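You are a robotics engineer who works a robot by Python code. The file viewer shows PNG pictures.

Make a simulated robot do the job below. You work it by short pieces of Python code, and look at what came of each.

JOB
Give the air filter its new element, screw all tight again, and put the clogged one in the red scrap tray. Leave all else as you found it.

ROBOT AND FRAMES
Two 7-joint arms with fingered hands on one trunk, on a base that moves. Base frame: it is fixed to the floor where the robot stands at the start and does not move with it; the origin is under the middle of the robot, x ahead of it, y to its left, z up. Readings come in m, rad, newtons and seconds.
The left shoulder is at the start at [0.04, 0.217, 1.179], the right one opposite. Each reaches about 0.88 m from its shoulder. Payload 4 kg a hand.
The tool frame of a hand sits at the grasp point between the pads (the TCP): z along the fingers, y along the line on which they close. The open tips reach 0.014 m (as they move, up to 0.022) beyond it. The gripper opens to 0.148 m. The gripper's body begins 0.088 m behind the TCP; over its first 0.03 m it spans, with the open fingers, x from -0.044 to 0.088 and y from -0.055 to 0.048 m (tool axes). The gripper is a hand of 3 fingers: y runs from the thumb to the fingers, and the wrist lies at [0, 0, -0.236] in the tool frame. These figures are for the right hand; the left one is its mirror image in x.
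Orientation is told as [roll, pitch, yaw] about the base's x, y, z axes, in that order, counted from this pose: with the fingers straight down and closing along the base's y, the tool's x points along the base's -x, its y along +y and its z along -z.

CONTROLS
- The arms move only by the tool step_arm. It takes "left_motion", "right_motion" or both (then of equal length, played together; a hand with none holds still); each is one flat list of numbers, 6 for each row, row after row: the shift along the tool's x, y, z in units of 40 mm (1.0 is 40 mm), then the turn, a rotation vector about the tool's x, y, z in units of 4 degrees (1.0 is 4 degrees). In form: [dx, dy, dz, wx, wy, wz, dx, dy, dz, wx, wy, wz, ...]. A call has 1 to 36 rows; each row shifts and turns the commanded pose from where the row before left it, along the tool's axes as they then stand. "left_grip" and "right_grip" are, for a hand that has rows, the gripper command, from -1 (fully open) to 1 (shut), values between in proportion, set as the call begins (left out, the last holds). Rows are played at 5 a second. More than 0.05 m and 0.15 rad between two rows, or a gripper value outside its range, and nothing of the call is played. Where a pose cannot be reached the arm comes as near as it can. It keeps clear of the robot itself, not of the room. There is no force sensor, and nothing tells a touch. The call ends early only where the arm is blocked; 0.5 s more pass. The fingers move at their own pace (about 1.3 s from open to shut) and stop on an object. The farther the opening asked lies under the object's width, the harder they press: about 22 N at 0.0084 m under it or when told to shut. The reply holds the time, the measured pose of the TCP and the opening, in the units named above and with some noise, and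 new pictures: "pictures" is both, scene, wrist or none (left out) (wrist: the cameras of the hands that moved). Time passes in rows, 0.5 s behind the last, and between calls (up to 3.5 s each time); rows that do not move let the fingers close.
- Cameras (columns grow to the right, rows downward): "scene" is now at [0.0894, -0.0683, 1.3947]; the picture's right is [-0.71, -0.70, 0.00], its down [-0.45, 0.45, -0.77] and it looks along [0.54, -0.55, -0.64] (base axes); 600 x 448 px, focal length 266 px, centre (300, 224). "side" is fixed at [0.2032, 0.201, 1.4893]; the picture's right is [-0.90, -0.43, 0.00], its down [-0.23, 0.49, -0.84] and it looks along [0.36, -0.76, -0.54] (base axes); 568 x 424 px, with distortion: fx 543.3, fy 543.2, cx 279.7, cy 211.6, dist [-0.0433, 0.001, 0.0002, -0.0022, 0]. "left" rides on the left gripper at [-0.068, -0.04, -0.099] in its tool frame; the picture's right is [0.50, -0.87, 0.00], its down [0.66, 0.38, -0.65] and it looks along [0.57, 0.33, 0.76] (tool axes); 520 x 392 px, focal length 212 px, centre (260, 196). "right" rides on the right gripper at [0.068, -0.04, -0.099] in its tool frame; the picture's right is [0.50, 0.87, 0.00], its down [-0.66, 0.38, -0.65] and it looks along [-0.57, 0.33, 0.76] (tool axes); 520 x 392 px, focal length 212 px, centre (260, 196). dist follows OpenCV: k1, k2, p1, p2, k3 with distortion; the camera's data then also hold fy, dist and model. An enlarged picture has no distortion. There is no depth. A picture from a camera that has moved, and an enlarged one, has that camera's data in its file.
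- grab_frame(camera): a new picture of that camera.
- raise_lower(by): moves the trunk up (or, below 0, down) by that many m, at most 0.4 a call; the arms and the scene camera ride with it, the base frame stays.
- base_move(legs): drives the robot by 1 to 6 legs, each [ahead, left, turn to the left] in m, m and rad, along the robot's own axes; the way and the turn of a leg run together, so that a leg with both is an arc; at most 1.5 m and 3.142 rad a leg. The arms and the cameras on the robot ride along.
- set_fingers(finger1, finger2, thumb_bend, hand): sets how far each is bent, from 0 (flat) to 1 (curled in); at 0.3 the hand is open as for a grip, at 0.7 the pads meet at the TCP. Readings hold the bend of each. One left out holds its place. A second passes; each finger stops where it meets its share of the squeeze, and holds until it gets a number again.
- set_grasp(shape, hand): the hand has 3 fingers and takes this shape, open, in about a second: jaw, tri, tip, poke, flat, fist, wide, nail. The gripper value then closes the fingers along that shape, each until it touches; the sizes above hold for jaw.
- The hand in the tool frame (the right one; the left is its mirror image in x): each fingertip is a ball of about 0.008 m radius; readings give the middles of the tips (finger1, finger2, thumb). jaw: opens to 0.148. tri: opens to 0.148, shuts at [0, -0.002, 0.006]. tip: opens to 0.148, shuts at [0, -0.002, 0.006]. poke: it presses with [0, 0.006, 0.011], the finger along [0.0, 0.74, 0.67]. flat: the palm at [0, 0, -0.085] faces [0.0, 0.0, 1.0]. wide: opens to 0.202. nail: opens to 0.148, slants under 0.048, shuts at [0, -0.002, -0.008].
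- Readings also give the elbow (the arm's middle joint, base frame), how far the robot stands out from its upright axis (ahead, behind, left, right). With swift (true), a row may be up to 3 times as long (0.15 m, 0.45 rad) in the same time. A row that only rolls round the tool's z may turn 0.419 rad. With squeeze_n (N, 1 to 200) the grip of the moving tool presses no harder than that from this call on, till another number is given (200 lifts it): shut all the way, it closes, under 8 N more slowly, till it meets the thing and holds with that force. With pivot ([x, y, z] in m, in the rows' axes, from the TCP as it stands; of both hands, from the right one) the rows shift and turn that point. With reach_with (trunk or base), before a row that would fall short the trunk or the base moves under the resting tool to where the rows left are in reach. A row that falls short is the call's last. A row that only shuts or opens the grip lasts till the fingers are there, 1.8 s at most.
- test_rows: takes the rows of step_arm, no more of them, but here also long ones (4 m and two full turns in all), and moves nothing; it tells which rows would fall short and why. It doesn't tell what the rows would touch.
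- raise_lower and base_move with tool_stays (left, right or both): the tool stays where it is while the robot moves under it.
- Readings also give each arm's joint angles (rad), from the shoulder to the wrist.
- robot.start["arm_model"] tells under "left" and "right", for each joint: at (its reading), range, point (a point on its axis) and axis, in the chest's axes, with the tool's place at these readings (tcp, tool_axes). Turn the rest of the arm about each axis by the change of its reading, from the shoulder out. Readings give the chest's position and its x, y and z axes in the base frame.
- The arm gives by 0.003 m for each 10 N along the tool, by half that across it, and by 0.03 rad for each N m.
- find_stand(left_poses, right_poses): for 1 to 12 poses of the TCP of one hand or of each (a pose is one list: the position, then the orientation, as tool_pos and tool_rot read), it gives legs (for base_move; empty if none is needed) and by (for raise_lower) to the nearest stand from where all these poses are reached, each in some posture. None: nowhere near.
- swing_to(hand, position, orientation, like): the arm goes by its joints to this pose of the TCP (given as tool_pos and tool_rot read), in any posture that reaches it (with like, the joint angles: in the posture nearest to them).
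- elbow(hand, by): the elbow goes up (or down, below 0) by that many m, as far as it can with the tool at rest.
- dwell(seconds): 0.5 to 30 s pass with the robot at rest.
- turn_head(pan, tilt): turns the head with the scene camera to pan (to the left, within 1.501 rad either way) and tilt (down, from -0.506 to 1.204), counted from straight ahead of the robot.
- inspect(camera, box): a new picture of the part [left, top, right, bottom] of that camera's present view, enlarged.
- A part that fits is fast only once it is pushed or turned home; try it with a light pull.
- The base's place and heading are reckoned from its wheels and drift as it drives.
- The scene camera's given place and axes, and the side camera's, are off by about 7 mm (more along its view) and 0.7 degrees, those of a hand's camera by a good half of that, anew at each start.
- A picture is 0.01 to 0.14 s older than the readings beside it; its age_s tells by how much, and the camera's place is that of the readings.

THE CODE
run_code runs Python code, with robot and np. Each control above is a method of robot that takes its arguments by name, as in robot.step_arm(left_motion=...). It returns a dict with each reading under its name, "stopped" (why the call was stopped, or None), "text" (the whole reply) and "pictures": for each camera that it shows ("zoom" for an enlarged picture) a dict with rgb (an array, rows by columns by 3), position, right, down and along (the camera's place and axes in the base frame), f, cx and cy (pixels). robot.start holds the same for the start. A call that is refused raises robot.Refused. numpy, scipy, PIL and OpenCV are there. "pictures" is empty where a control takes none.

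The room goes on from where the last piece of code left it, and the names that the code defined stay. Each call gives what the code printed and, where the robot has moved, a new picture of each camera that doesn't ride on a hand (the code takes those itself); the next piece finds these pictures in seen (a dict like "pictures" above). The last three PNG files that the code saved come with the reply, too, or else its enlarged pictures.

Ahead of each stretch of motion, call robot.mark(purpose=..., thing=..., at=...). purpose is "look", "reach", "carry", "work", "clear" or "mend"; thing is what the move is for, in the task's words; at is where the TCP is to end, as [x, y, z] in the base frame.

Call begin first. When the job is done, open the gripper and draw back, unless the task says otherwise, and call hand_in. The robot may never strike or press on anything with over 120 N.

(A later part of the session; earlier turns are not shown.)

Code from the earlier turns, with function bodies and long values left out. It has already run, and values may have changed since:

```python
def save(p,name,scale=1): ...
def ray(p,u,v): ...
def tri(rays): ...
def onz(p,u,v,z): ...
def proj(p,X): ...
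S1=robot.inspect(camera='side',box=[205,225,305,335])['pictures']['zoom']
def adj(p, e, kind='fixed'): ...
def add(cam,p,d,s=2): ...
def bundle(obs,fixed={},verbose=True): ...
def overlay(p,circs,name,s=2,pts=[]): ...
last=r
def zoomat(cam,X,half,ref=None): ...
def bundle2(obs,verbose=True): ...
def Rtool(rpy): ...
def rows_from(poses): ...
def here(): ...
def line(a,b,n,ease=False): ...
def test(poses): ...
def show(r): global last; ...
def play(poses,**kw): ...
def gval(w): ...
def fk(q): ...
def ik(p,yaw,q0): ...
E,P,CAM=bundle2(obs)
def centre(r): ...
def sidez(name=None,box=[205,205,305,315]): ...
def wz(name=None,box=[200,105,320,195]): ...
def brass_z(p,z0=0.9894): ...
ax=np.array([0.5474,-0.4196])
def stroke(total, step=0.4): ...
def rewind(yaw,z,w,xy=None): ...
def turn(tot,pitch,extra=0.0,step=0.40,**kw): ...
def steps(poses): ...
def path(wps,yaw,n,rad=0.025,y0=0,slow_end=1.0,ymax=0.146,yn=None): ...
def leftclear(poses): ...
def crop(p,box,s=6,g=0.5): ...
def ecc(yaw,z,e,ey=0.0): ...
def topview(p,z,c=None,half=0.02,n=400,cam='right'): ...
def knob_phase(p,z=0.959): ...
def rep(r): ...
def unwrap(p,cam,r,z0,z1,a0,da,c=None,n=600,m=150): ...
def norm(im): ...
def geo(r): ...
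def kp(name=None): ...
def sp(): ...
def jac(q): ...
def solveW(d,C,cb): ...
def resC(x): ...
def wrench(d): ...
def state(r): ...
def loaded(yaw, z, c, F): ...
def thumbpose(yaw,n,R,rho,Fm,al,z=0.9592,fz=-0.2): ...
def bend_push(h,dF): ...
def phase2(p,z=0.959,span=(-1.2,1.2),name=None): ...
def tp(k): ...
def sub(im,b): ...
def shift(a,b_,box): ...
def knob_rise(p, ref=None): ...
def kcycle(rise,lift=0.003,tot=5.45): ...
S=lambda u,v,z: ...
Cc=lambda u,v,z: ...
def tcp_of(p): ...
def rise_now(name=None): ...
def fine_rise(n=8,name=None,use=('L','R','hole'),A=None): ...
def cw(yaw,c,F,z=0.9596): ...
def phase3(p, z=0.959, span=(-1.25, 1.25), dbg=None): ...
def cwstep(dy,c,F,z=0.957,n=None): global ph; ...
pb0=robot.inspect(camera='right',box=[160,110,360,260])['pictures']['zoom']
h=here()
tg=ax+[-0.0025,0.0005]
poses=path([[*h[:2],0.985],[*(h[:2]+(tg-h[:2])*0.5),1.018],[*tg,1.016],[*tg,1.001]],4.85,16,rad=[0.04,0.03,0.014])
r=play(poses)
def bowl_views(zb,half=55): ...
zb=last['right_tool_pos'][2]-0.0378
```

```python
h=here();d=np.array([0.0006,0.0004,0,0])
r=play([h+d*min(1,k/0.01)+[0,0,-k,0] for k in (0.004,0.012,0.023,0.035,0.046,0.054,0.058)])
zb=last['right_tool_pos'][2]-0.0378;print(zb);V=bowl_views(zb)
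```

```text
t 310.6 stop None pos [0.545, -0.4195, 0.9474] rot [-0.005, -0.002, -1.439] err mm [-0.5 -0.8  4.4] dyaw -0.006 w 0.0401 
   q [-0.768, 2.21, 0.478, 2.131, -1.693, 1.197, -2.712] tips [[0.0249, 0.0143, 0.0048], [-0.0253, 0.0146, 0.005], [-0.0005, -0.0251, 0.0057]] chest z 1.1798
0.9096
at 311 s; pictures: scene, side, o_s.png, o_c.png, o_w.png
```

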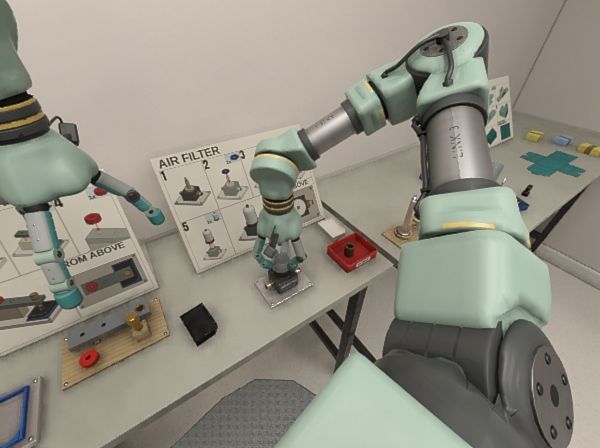

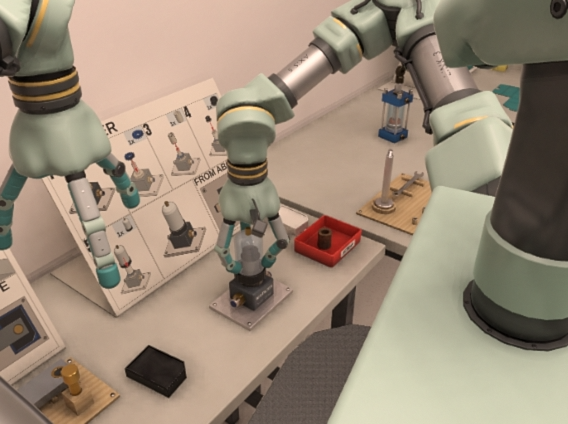

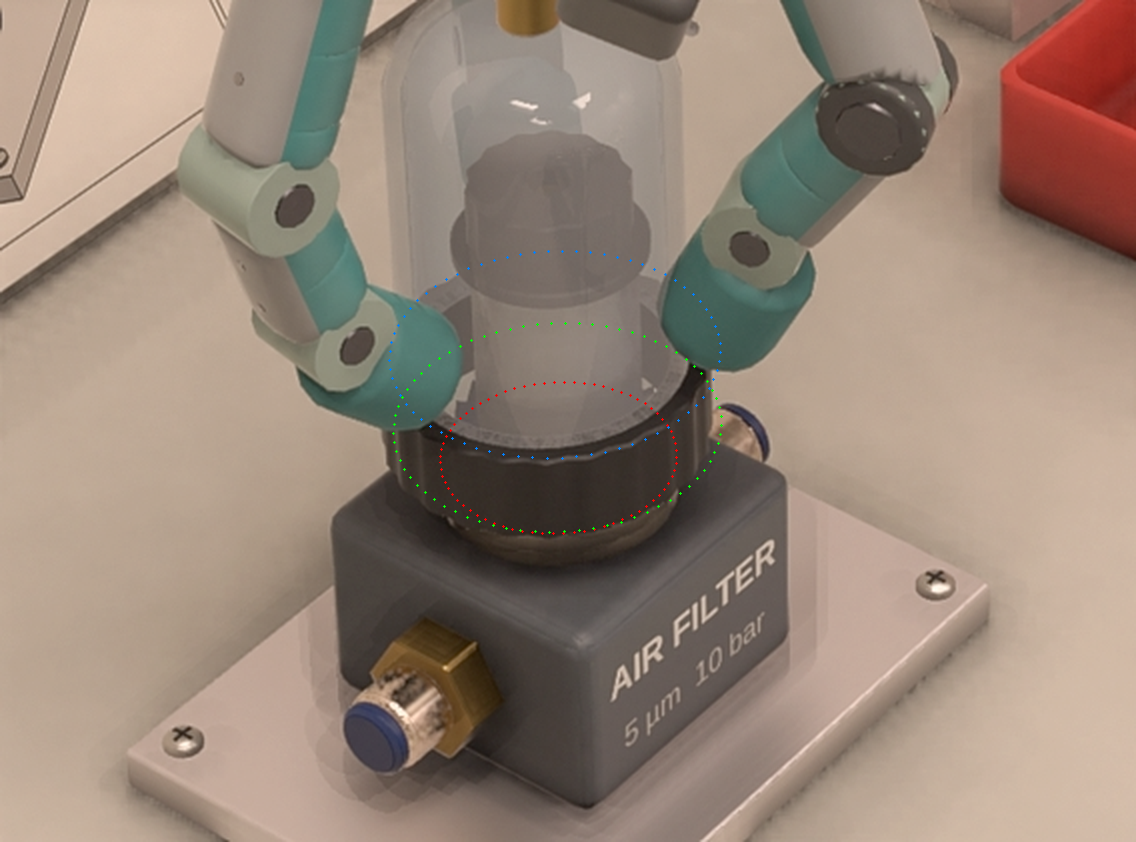

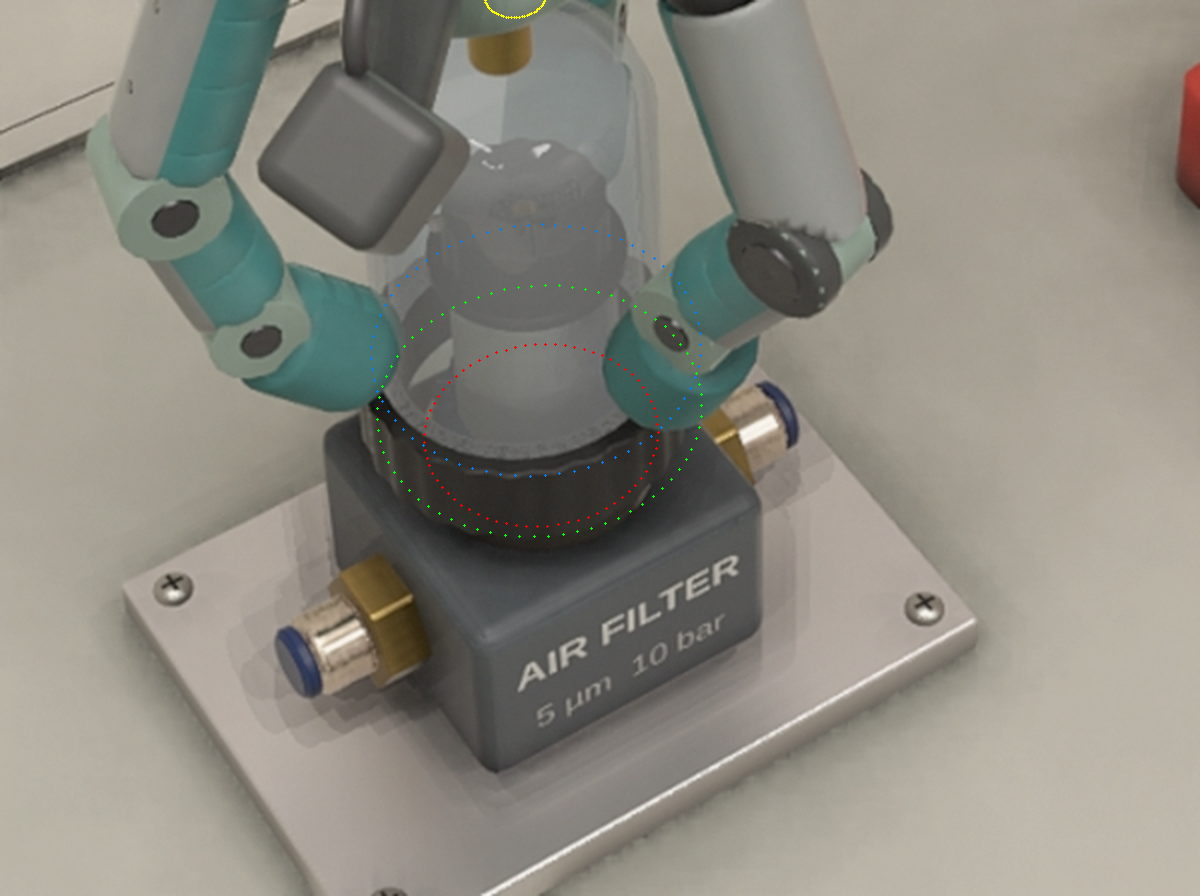

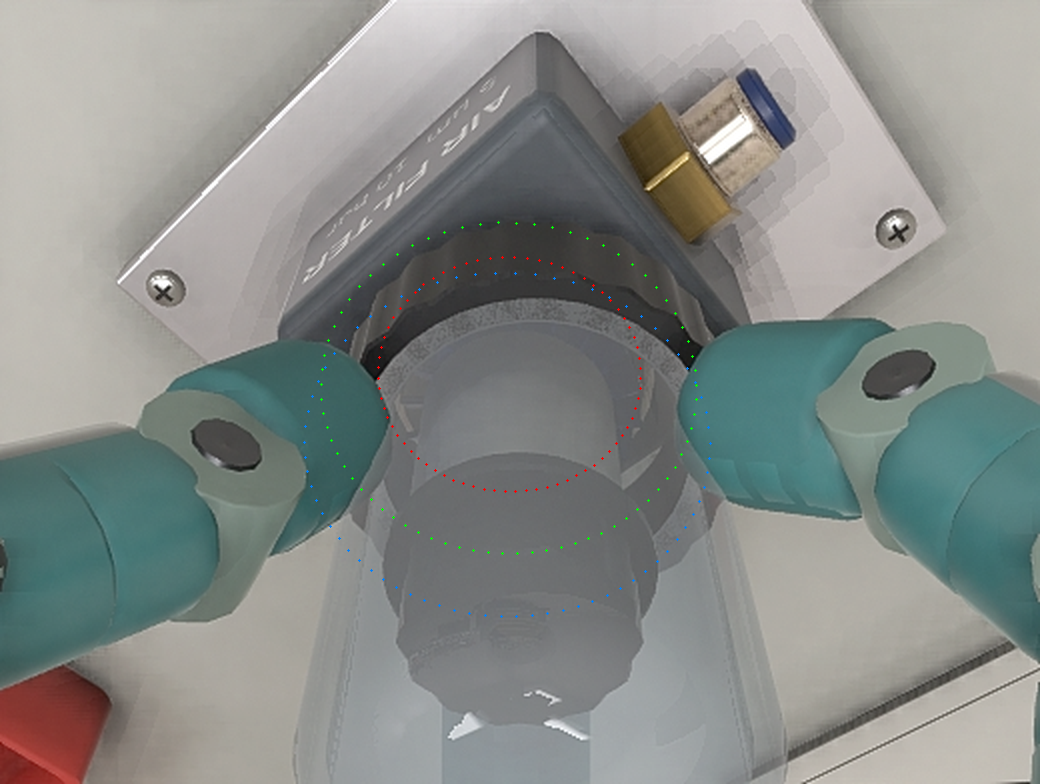

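```python
h=here();d=np.array([-0.0014,-0.0012,0,0])
r=play([h+d*0.8+[0,0,-0.0008,0],h+d+[0,0,-0.0025,0],h+d+[0,0,-0.005,0],h+d+[0,0,-0.0075,0],h+d+[0,0,-0.009,0]]);print(centre(r))
zb=last['right_tool_pos'][2]-0.0378;print(zb);V=bowl_views(zb)
print(brass_z(sidez(),0.9894+zb-0.8965))
```

```text
t 311.6 stop None pos [0.5432, -0.4204, 0.94] rot [-0.003, -0.002, -1.441] err mm [-0.9 -0.5  6. ] dyaw -0.008 w 0.0401 
   q [-0.782, 2.206, 0.471, 2.136, -1.71, 1.18, -2.697] tips [[0.0249, 0.0143, 0.0048], [-0.0253, 0.0146, 0.005], [0.0003, -0.0245, 0.0064]] chest z 1.1799
(array([ 0.5463, -0.4203,  0.9346]), array([-0.0003,  0.0031,  0.0054]), np.float64(0.019564479825189916))
0.9021999999999999
(np.float64(0.98837), array([0.41, 0.23]), 568)
at 312 s; pictures: scene, side, o_s.png, o_c.png, o_w.png
```

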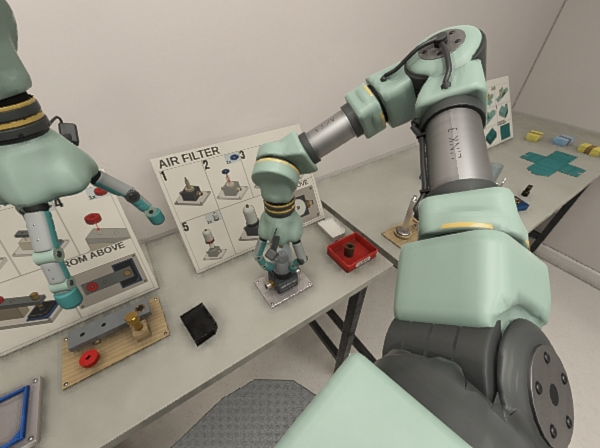

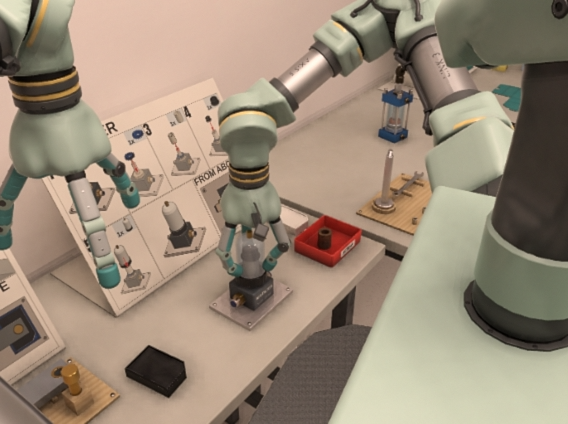

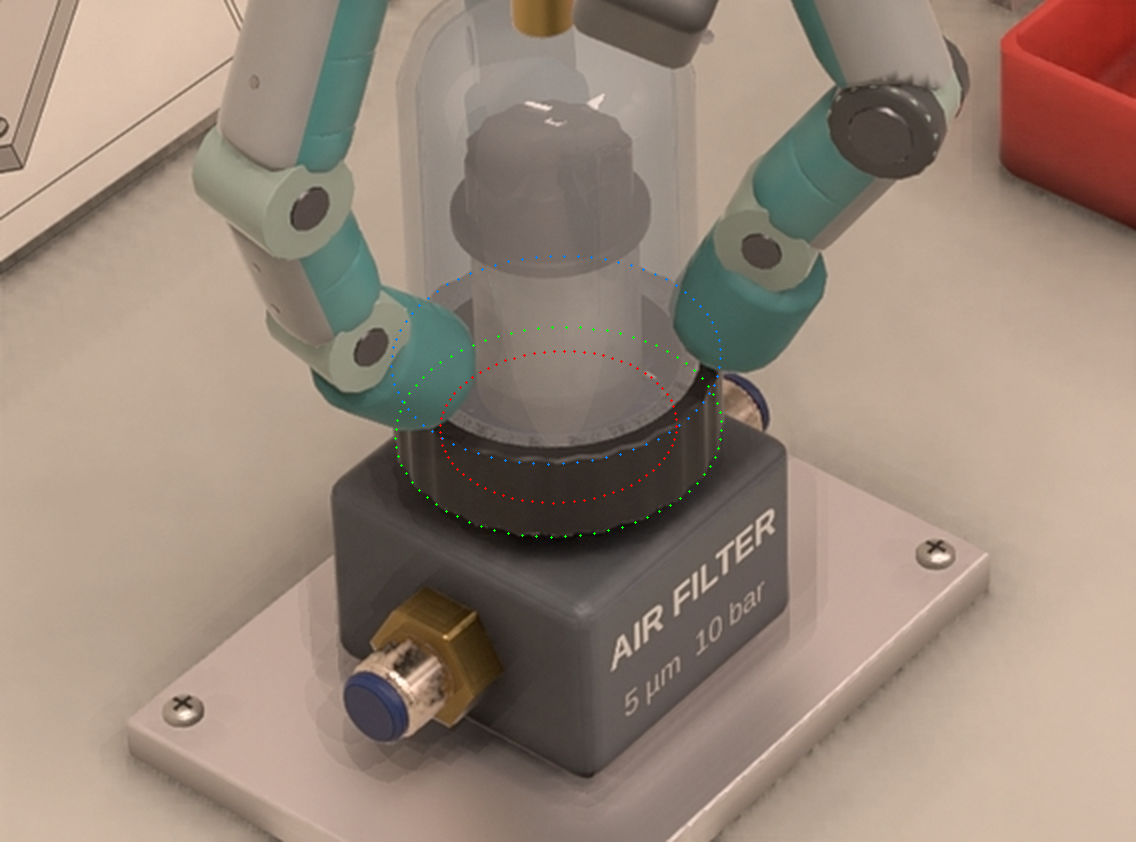

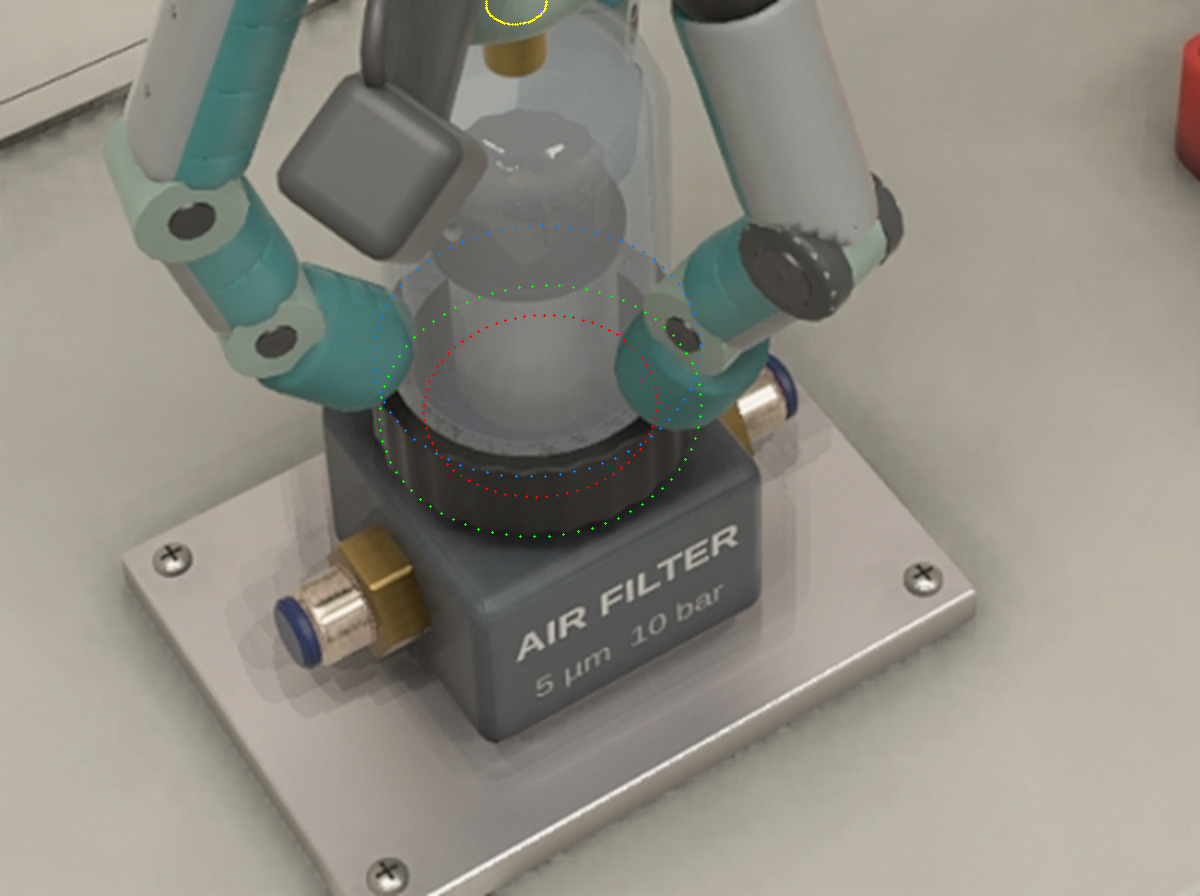

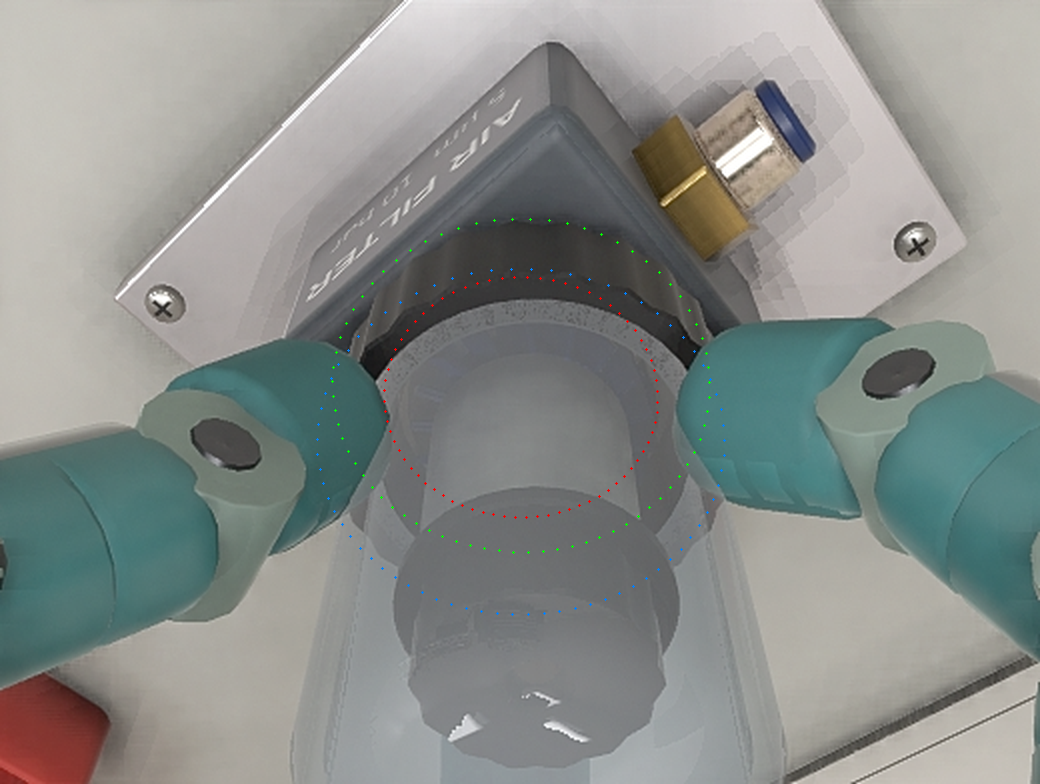

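```python
robot.mark(purpose='work',thing='bowl',at=[*ax,0.935])
h=here();ev=Rtool([0,0,h[3]]).T@np.array([*(ax-h[:2]),0]);print(ev)
da=[0.08,0.14,0.14]+[0.275]*18+[0.14];A=-np.cumsum(da);print(A[-1]);poses=[]
for i,a in enumerate(A):
    e_=ev*(1-0.25*abs(a)/5.45)
    xy=ax-(Rtool([0,0,h[3]+a])@e_)[:2]
    poses.append(np.array([*xy,h[2]+0.002*a/6.283-0.0015*min(1,(i+1)/3),h[3]+a]))
print(np.round(np.linalg.norm(np.diff(np.array([h]+poses)[:,:3],axis=0),axis=1)*1000,2))
r=play(poses);print(centre(r))
pz=sidez('s1.png');print(brass_z(pz,0.9935))
p2=robot.inspect(camera='right',box=[160,80,360,230])['pictures']['zoom'];save(p2,'w1.png',2)
```

```text
[-0.0002  0.0033  0.    ]
-5.45
[0.59 0.71 0.71 0.89 0.88 0.87 0.86 0.85 0.84 0.82 0.81 0.8  0.79 0.78
 0.77 0.76 0.74 0.73 0.72 0.71 0.7  0.35]
t 316.7 stop None pos [0.5456, -0.4237, 0.937] rot [0.004, -0.005, -0.601] err mm [-0.3 -2.1  6.2] dyaw -0.001 w 0.0412 
   q [-0.932, 2.084, 0.716, 2.133, -1.862, 1.393, 2.702] tips [[0.0263, 0.0138, 0.0048], [-0.0253, 0.0146, 0.005], [0.0, -0.0252, 0.0046]] chest z 1.1782
(array([ 0.547 , -0.4211,  0.9322]), array([0.0003, 0.0029, 0.0048]), np.float64(0.020150162334519366))
(np.float64(nan), array([nan, nan]), 0)
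at 317 s; pictures: scene, side, s1.png, w1.png
```

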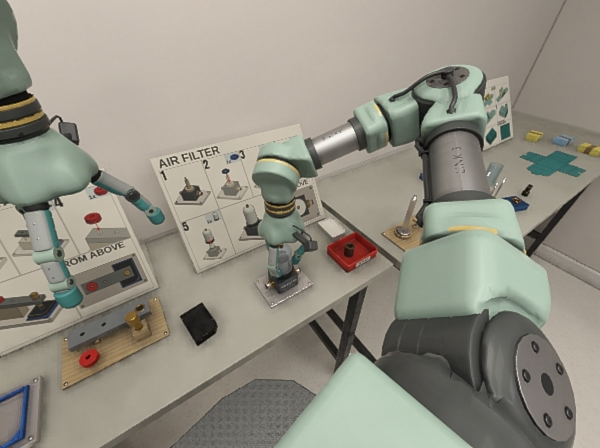

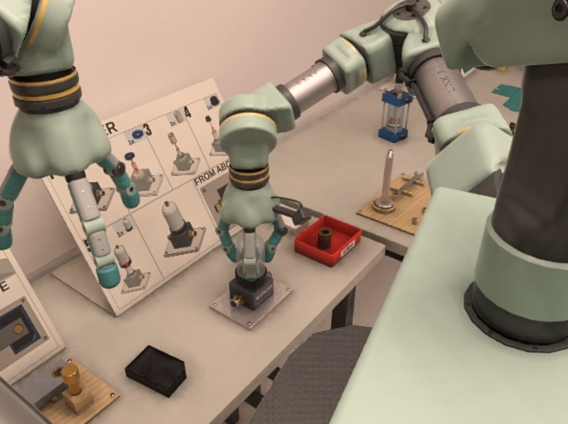

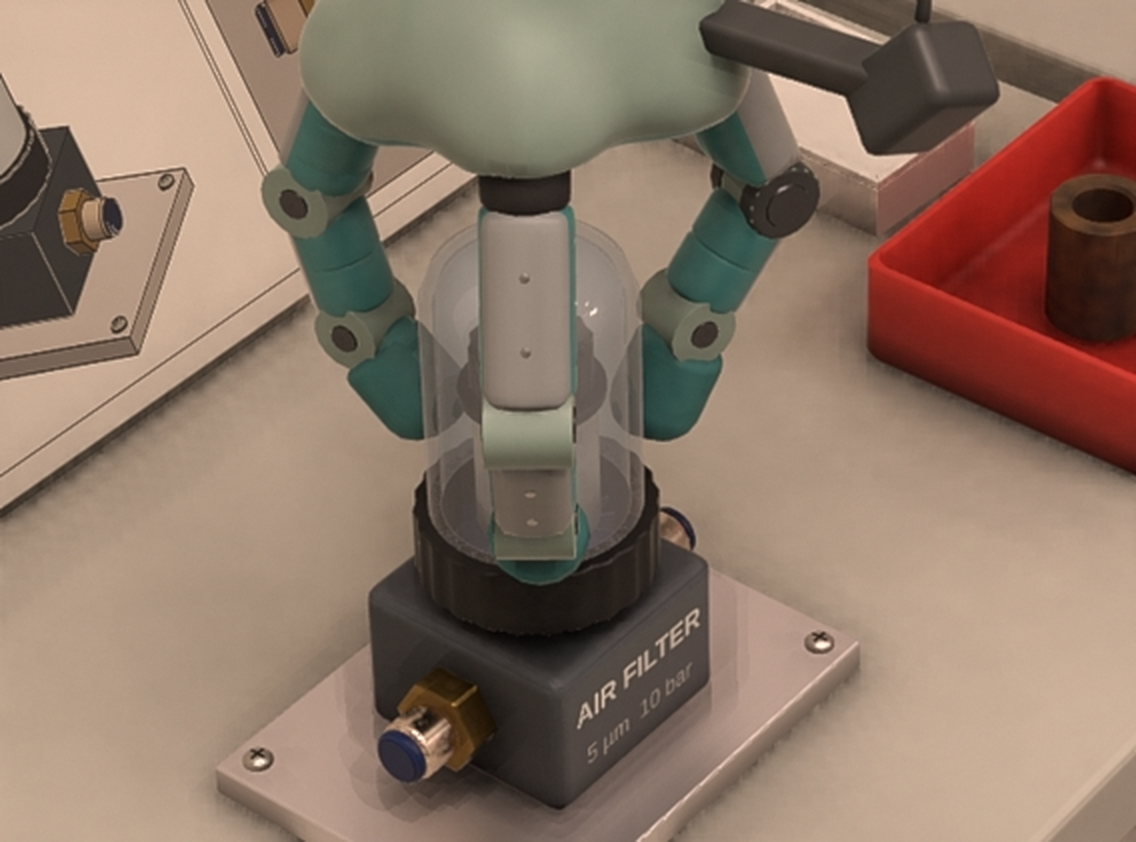

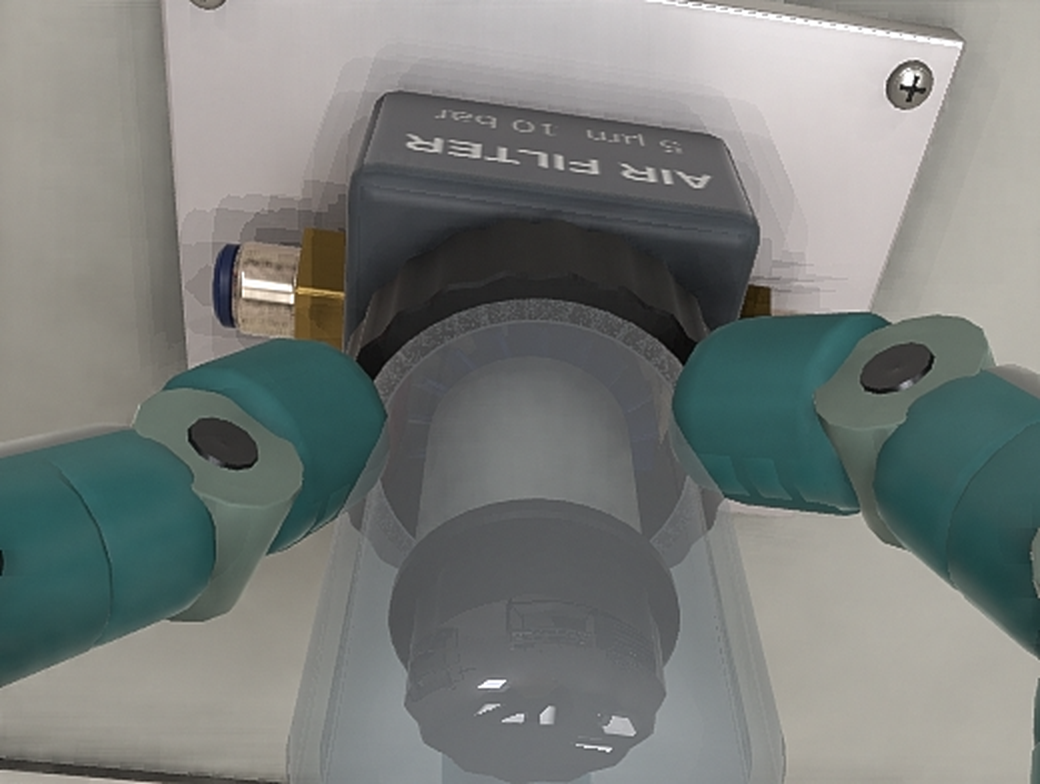

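```python
bxy=ax+[0.0002,-0.0002]
r=rewind(4.85,0.9375,0.062,bxy)
N=[sidez() for _ in range(4)];pz=dict(N[0]);pz['rgb']=np.mean([n['rgb'] for n in N],0);save(N[0],'s1.png',2)
bz=brass_z(pz,0.9935);print(bz,'rise',round((bz[0]-0.98362)*1000,2))
if 0.002<bz[0]-0.98362<0.0052:
    r=play([here()],right_grip=1,squeeze_n=200);print(centre(r))
    r=turn(-5.45,0.002,-0.0005)
```

```text
t 321.2 stop None pos [0.547, -0.4198, 0.941] rot [0.002, 0.006, -1.438] err mm [-0.6 -0.   3.5] dyaw -0.005 w 0.0636 
   q [-0.749, 2.25, 0.408, 2.126, -1.648, 1.108, -2.704] tips [[0.0337, 0.0198, 0.0049], [-0.0338, 0.0202, 0.0048], [0.0001, -0.0391, 0.0056]] chest z 1.1781
(np.float64(0.98748), array([1.17, 0.65]), 509) rise 3.86
t 323.3 stop None pos [0.5467, -0.4209, 0.9396] rot [0.0, 0.005, -1.442] err mm [-0.9 -1.1  2.1] dyaw -0.009 w 0.0441 
   q [-0.75, 2.25, 0.408, 2.126, -1.649, 1.108, -2.698] tips [[0.0243, 0.0137, 0.0055], [-0.0237, 0.0139, 0.0046], [-0.0009, -0.0284, 0.0057]] chest z 1.1781
(array([ 0.5462, -0.4207,  0.9343]), array([ 0.0002, -0.0005,  0.0053]), np.float64(0.019932686007520687))
t 326.8 stop None pos [0.5463, -0.4215, 0.9379] rot [0.002, -0.001, -0.604] err mm [-1.3 -1.7  2.6] dyaw -0.004 w 0.0431 
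   q [-0.902, 2.107, 0.675, 2.126, -1.826, 1.36, 2.707] tips [[0.0245, 0.0153, 0.0055], [-0.0241, 0.0156, 0.0051], [0.0006, -0.0272, 0.0046]] chest z 1.1776
at 327 s; pictures: scene, side, s1.png
```

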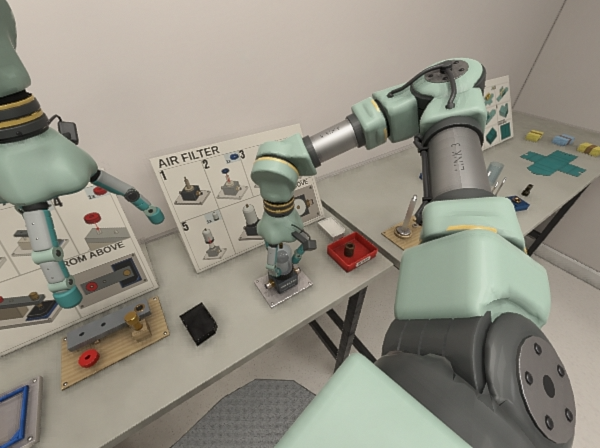

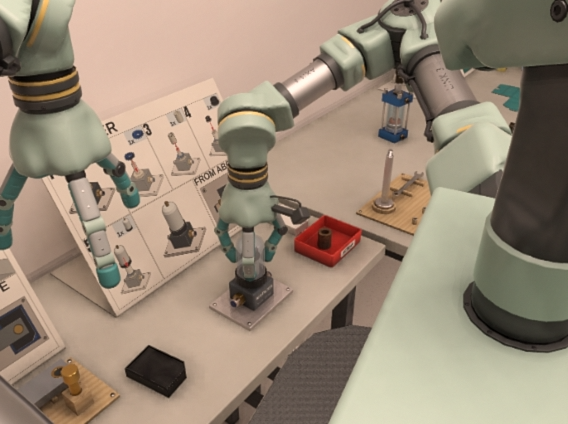

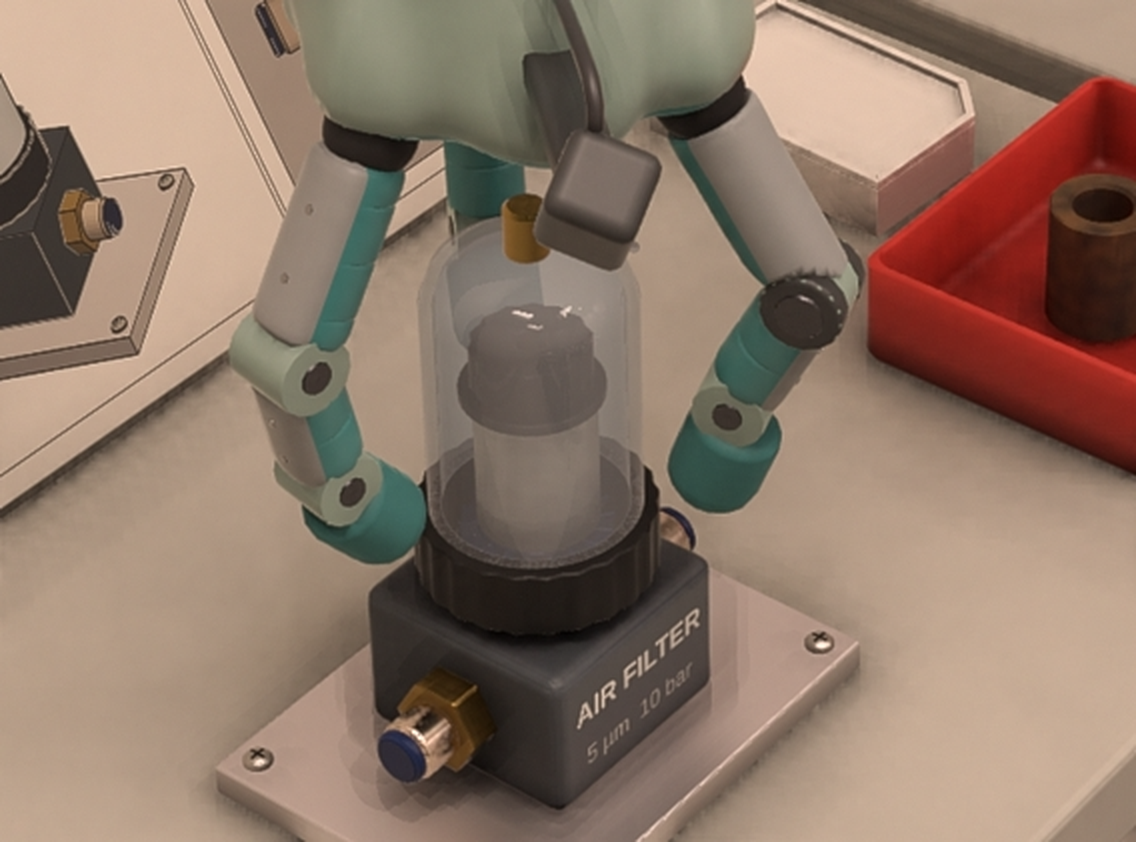

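```python
r=rewind(4.9,0.9358,0.062,bxy)
N=[sidez() for _ in range(6)];pz=dict(N[0]);pz['rgb']=np.mean([n['rgb'] for n in N],0);save(N[0],'s1.png',2)
bz=brass_z(pz,0.9915);print(bz,'rise',round((bz[0]-0.98362)*1000,2))
print(S1['f'],S1['cx'],S1['cy'],S1['rgb'].shape,brass_z(S1));save(S1,'S1.png',2)
```

```text
t 331.7 stop None pos [0.5484, -0.4208, 0.9392] rot [-0.003, 0.001, -1.388] err mm [ 0.8 -1.   3.4] dyaw -0.005 w 0.0625 
   q [-0.754, 2.255, 0.408, 2.121, -1.649, 1.108, -2.754] tips [[0.0343, 0.0185, 0.0063], [-0.0335, 0.0198, 0.005], [-0.0005, -0.0389, 0.005]] chest z 1.1775
(np.float64(0.98617), array([0.3 , 0.17]), 687) rise 2.55
2074.2 378.2 -51.2 (421, 568, 3) (np.float64(0.98372), array([0.27, 0.15]), 685)
at 332 s; pictures: scene, side, s1.png, S1.png
```

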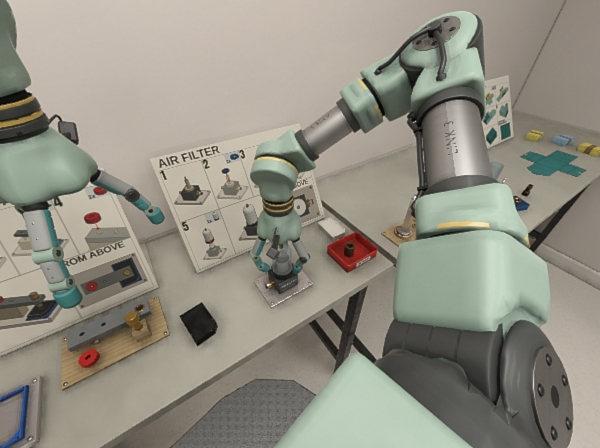

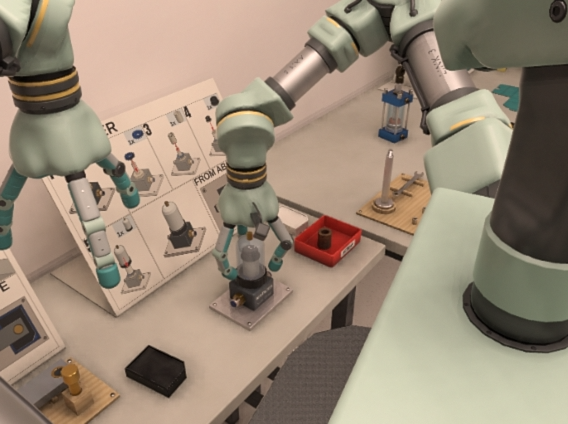

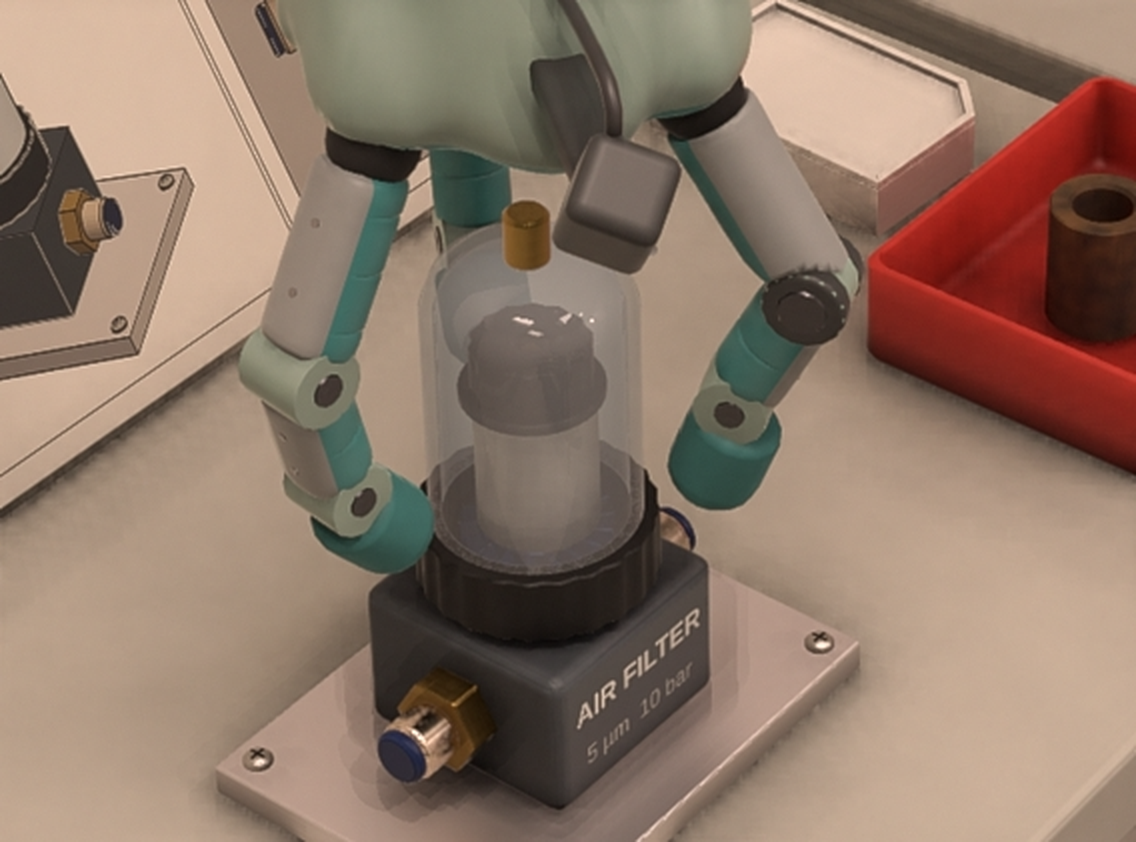

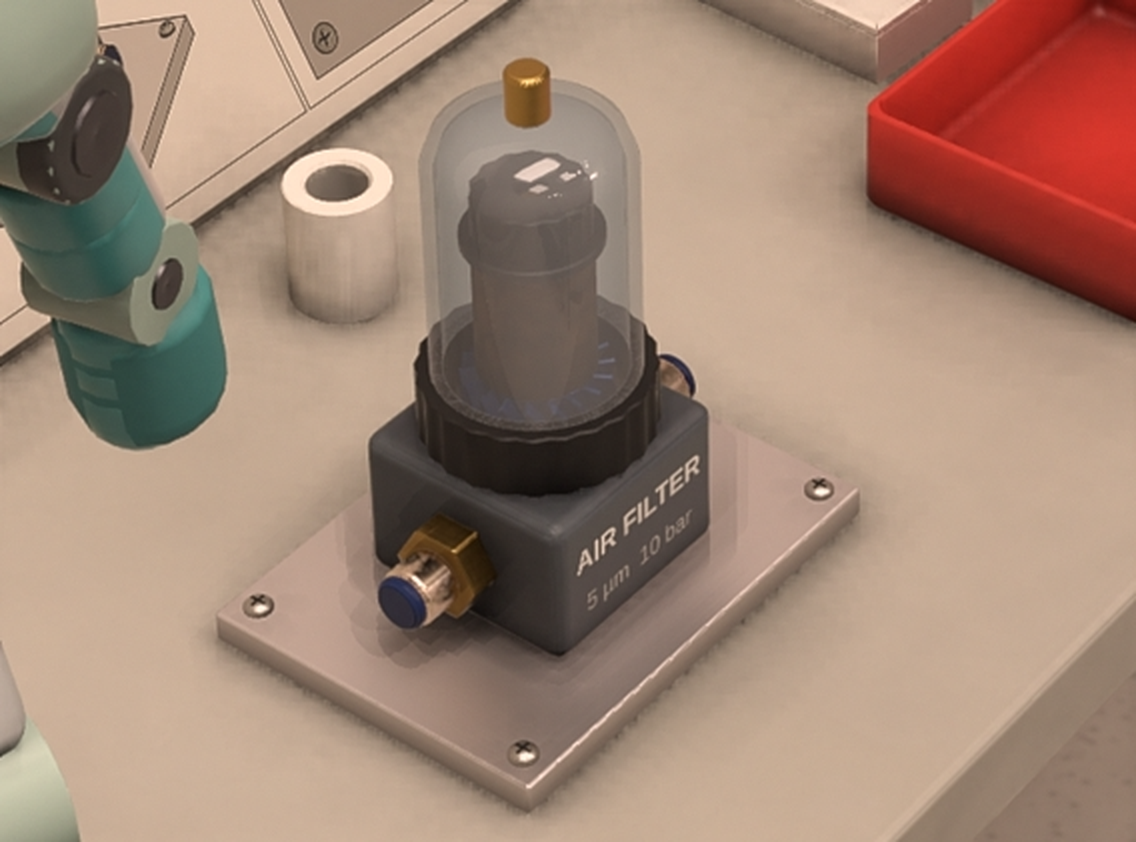

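```python
def bowl_rise(name=None,z0=0.990,n=6):
    N=[sidez() for _ in range(n)];pz=dict(N[0]);pz['rgb']=np.mean([x['rgb'] for x in N],0)
    if name: save(N[0],name,2)
    bz=brass_z(pz,z0);print(bz,'rise',round((bz[0]-0.98367)*1000,2));return (bz[0]-0.98367),pz
r=play([here()],right_grip=1,squeeze_n=200)
r=turn(-5.5,0.002,-0.0005)
r=rewind(4.9,0.934,0.062,bxy)
br,pz=bowl_rise('s1.png')
```

```text
t 333.1 stop None pos [0.5484, -0.4209, 0.9387] rot [-0.003, 0.001, -1.39] err mm [ 0.8 -1.1  2.9] dyaw -0.007 w 0.0449 
   q [-0.754, 2.253, 0.408, 2.122, -1.649, 1.108, -2.752] tips [[0.0248, 0.0147, 0.0048], [-0.0231, 0.0141, 0.0046], [0.0, -0.0291, 0.0053]] chest z 1.1774
t 336.7 stop None pos [0.5471, -0.4205, 0.9354] rot [0.001, -0.005, -0.612] err mm [-0.5 -0.7  1.9] dyaw -0.012 w 0.044 
   q [-0.916, 2.101, 0.689, 2.128, -1.84, 1.365, 2.719] tips [[0.0243, 0.0148, 0.0052], [-0.0231, 0.0141, 0.0046], [0.0001, -0.0288, 0.0052]] chest z 1.1772
t 341.2 stop None pos [0.5489, -0.4195, 0.9348] rot [0.001, -0.003, -1.388] err mm [1.3 0.3 0.8] dyaw -0.005 w 0.061 
   q [-0.763, 2.257, 0.407, 2.128, -1.662, 1.093, -2.735] tips [[0.0341, 0.02, 0.0062], [-0.0325, 0.0195, 0.0069], [0.0009, -0.0385, 0.0054]] chest z 1.1779
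(np.float64(0.98451), array([0.27, 0.15]), 692) rise 0.84
at 341 s; pictures: scene, side, s1.png
```

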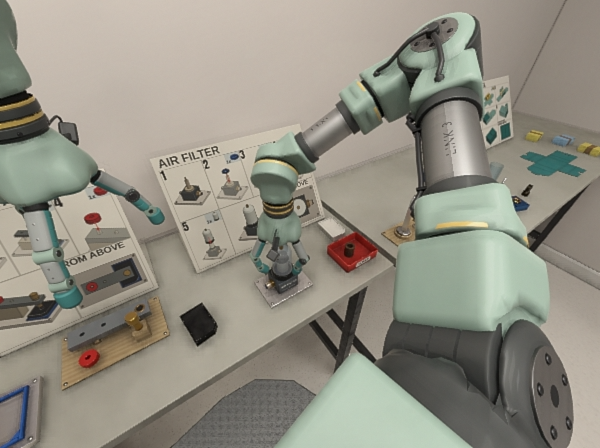

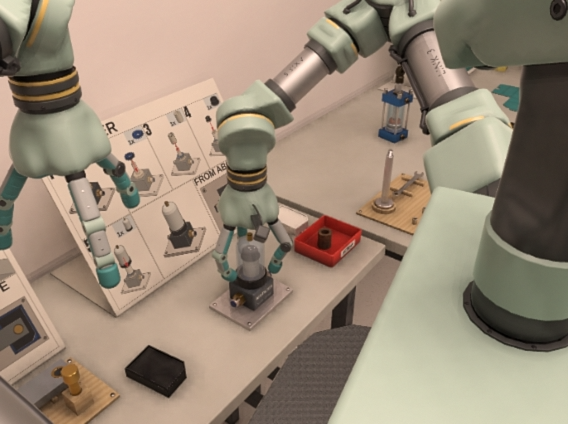

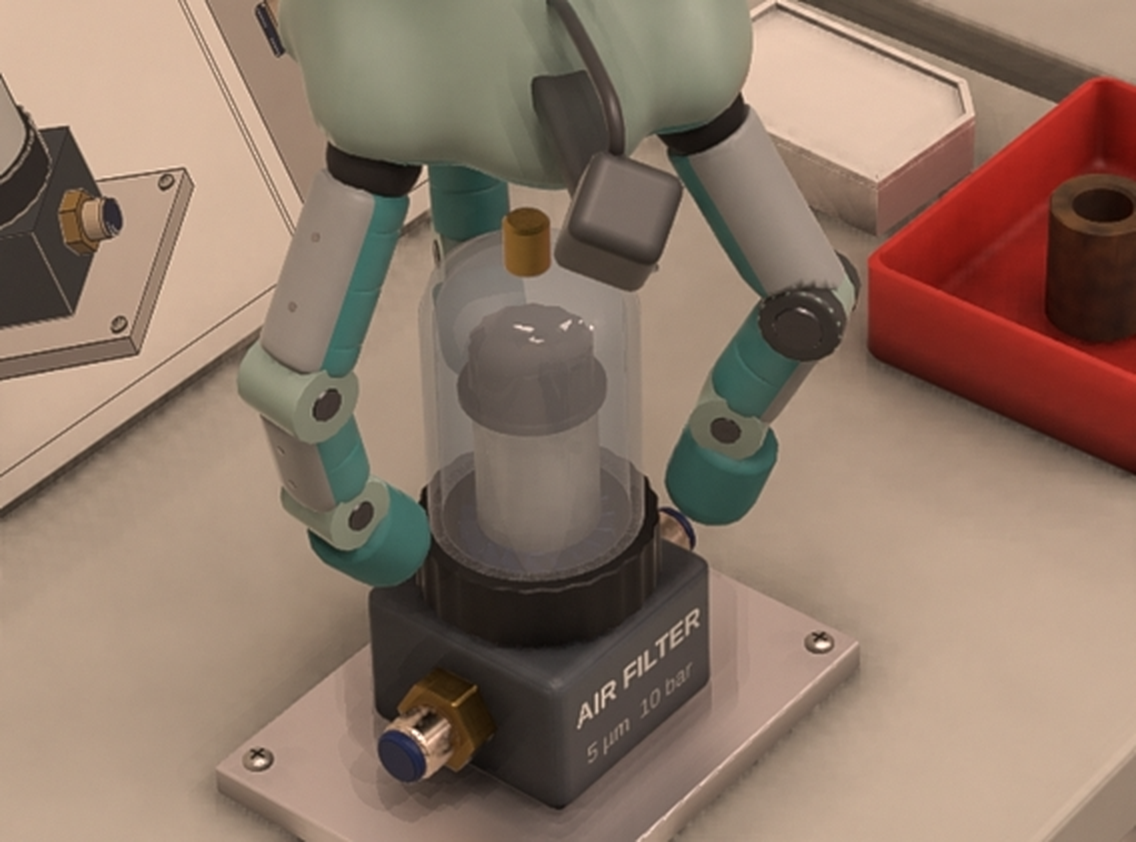

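```python
r=play([here()],right_grip=1,squeeze_n=200)
WB=[190,110,330,200]
w0=robot.inspect(camera='right',box=WB)['pictures']['zoom']
h=here();A=-np.cumsum([0.2,0.38,0.4,0.38,0.32,0.26,0.2,0.14,0.1,0.05]);print(A[-1])
r=play([h+[0,0,0.002*a/6.283,a] for a in A]);state(r)
w1=robot.inspect(camera='right',box=WB)['pictures']['zoom']
out=np.vstack([w0['rgb'][:200],w1['rgb'][:200]]);save((255*(out/255.)**0.55).astype(np.uint8),'w1.png',2)
br,pz=bowl_rise('s1.png')
```

```text
t 343.2 stop None pos [0.5487, -0.4196, 0.9343] rot [0.001, -0.002, -1.393] err mm [1.1 0.2 0.3] dyaw -0.01 w 0.0421 
   q [-0.764, 2.258, 0.407, 2.126, -1.662, 1.093, -2.73] tips [[0.0243, 0.0139, 0.0046], [-0.0246, 0.014, 0.0061], [0.0005, -0.0289, 0.0062]] chest z 1.1779
-2.43
t 345.6 stop None pos [0.5455, -0.42, 0.9342] rot [0.003, -0.003, 2.473] err mm [-2.1 -0.2  1. ] dyaw 0.003 w 0.0416 
   q [-0.813, 2.194, 0.504, 2.128, -1.73, 1.199, -0.326] tips [[0.0251, 0.0133, 0.0066], [-0.0223, 0.0145, 0.006], [0.0005, -0.0289, 0.0062]] chest z 1.1769
   force tool [-0.  4. -1.] |F| 5 Tz 0.12 T on axis (ccw+) -0.13
   give [-1.5  1.5 -1. ] c [ 1.3 -1.5] [('f1', 32, np.float64(28.1), np.float64(0.9276)), ('f2', 146, np.float64(28.5), np.float64(0.9283)), ('th', -92, np.float64(27.4), np.float64(0.9279))] [0.59, 0.6, 0.58]
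(np.float64(0.98356), array([0.38, 0.21]), 661) rise -0.11
at 346 s; pictures: scene, side, w1.png, s1.png
```

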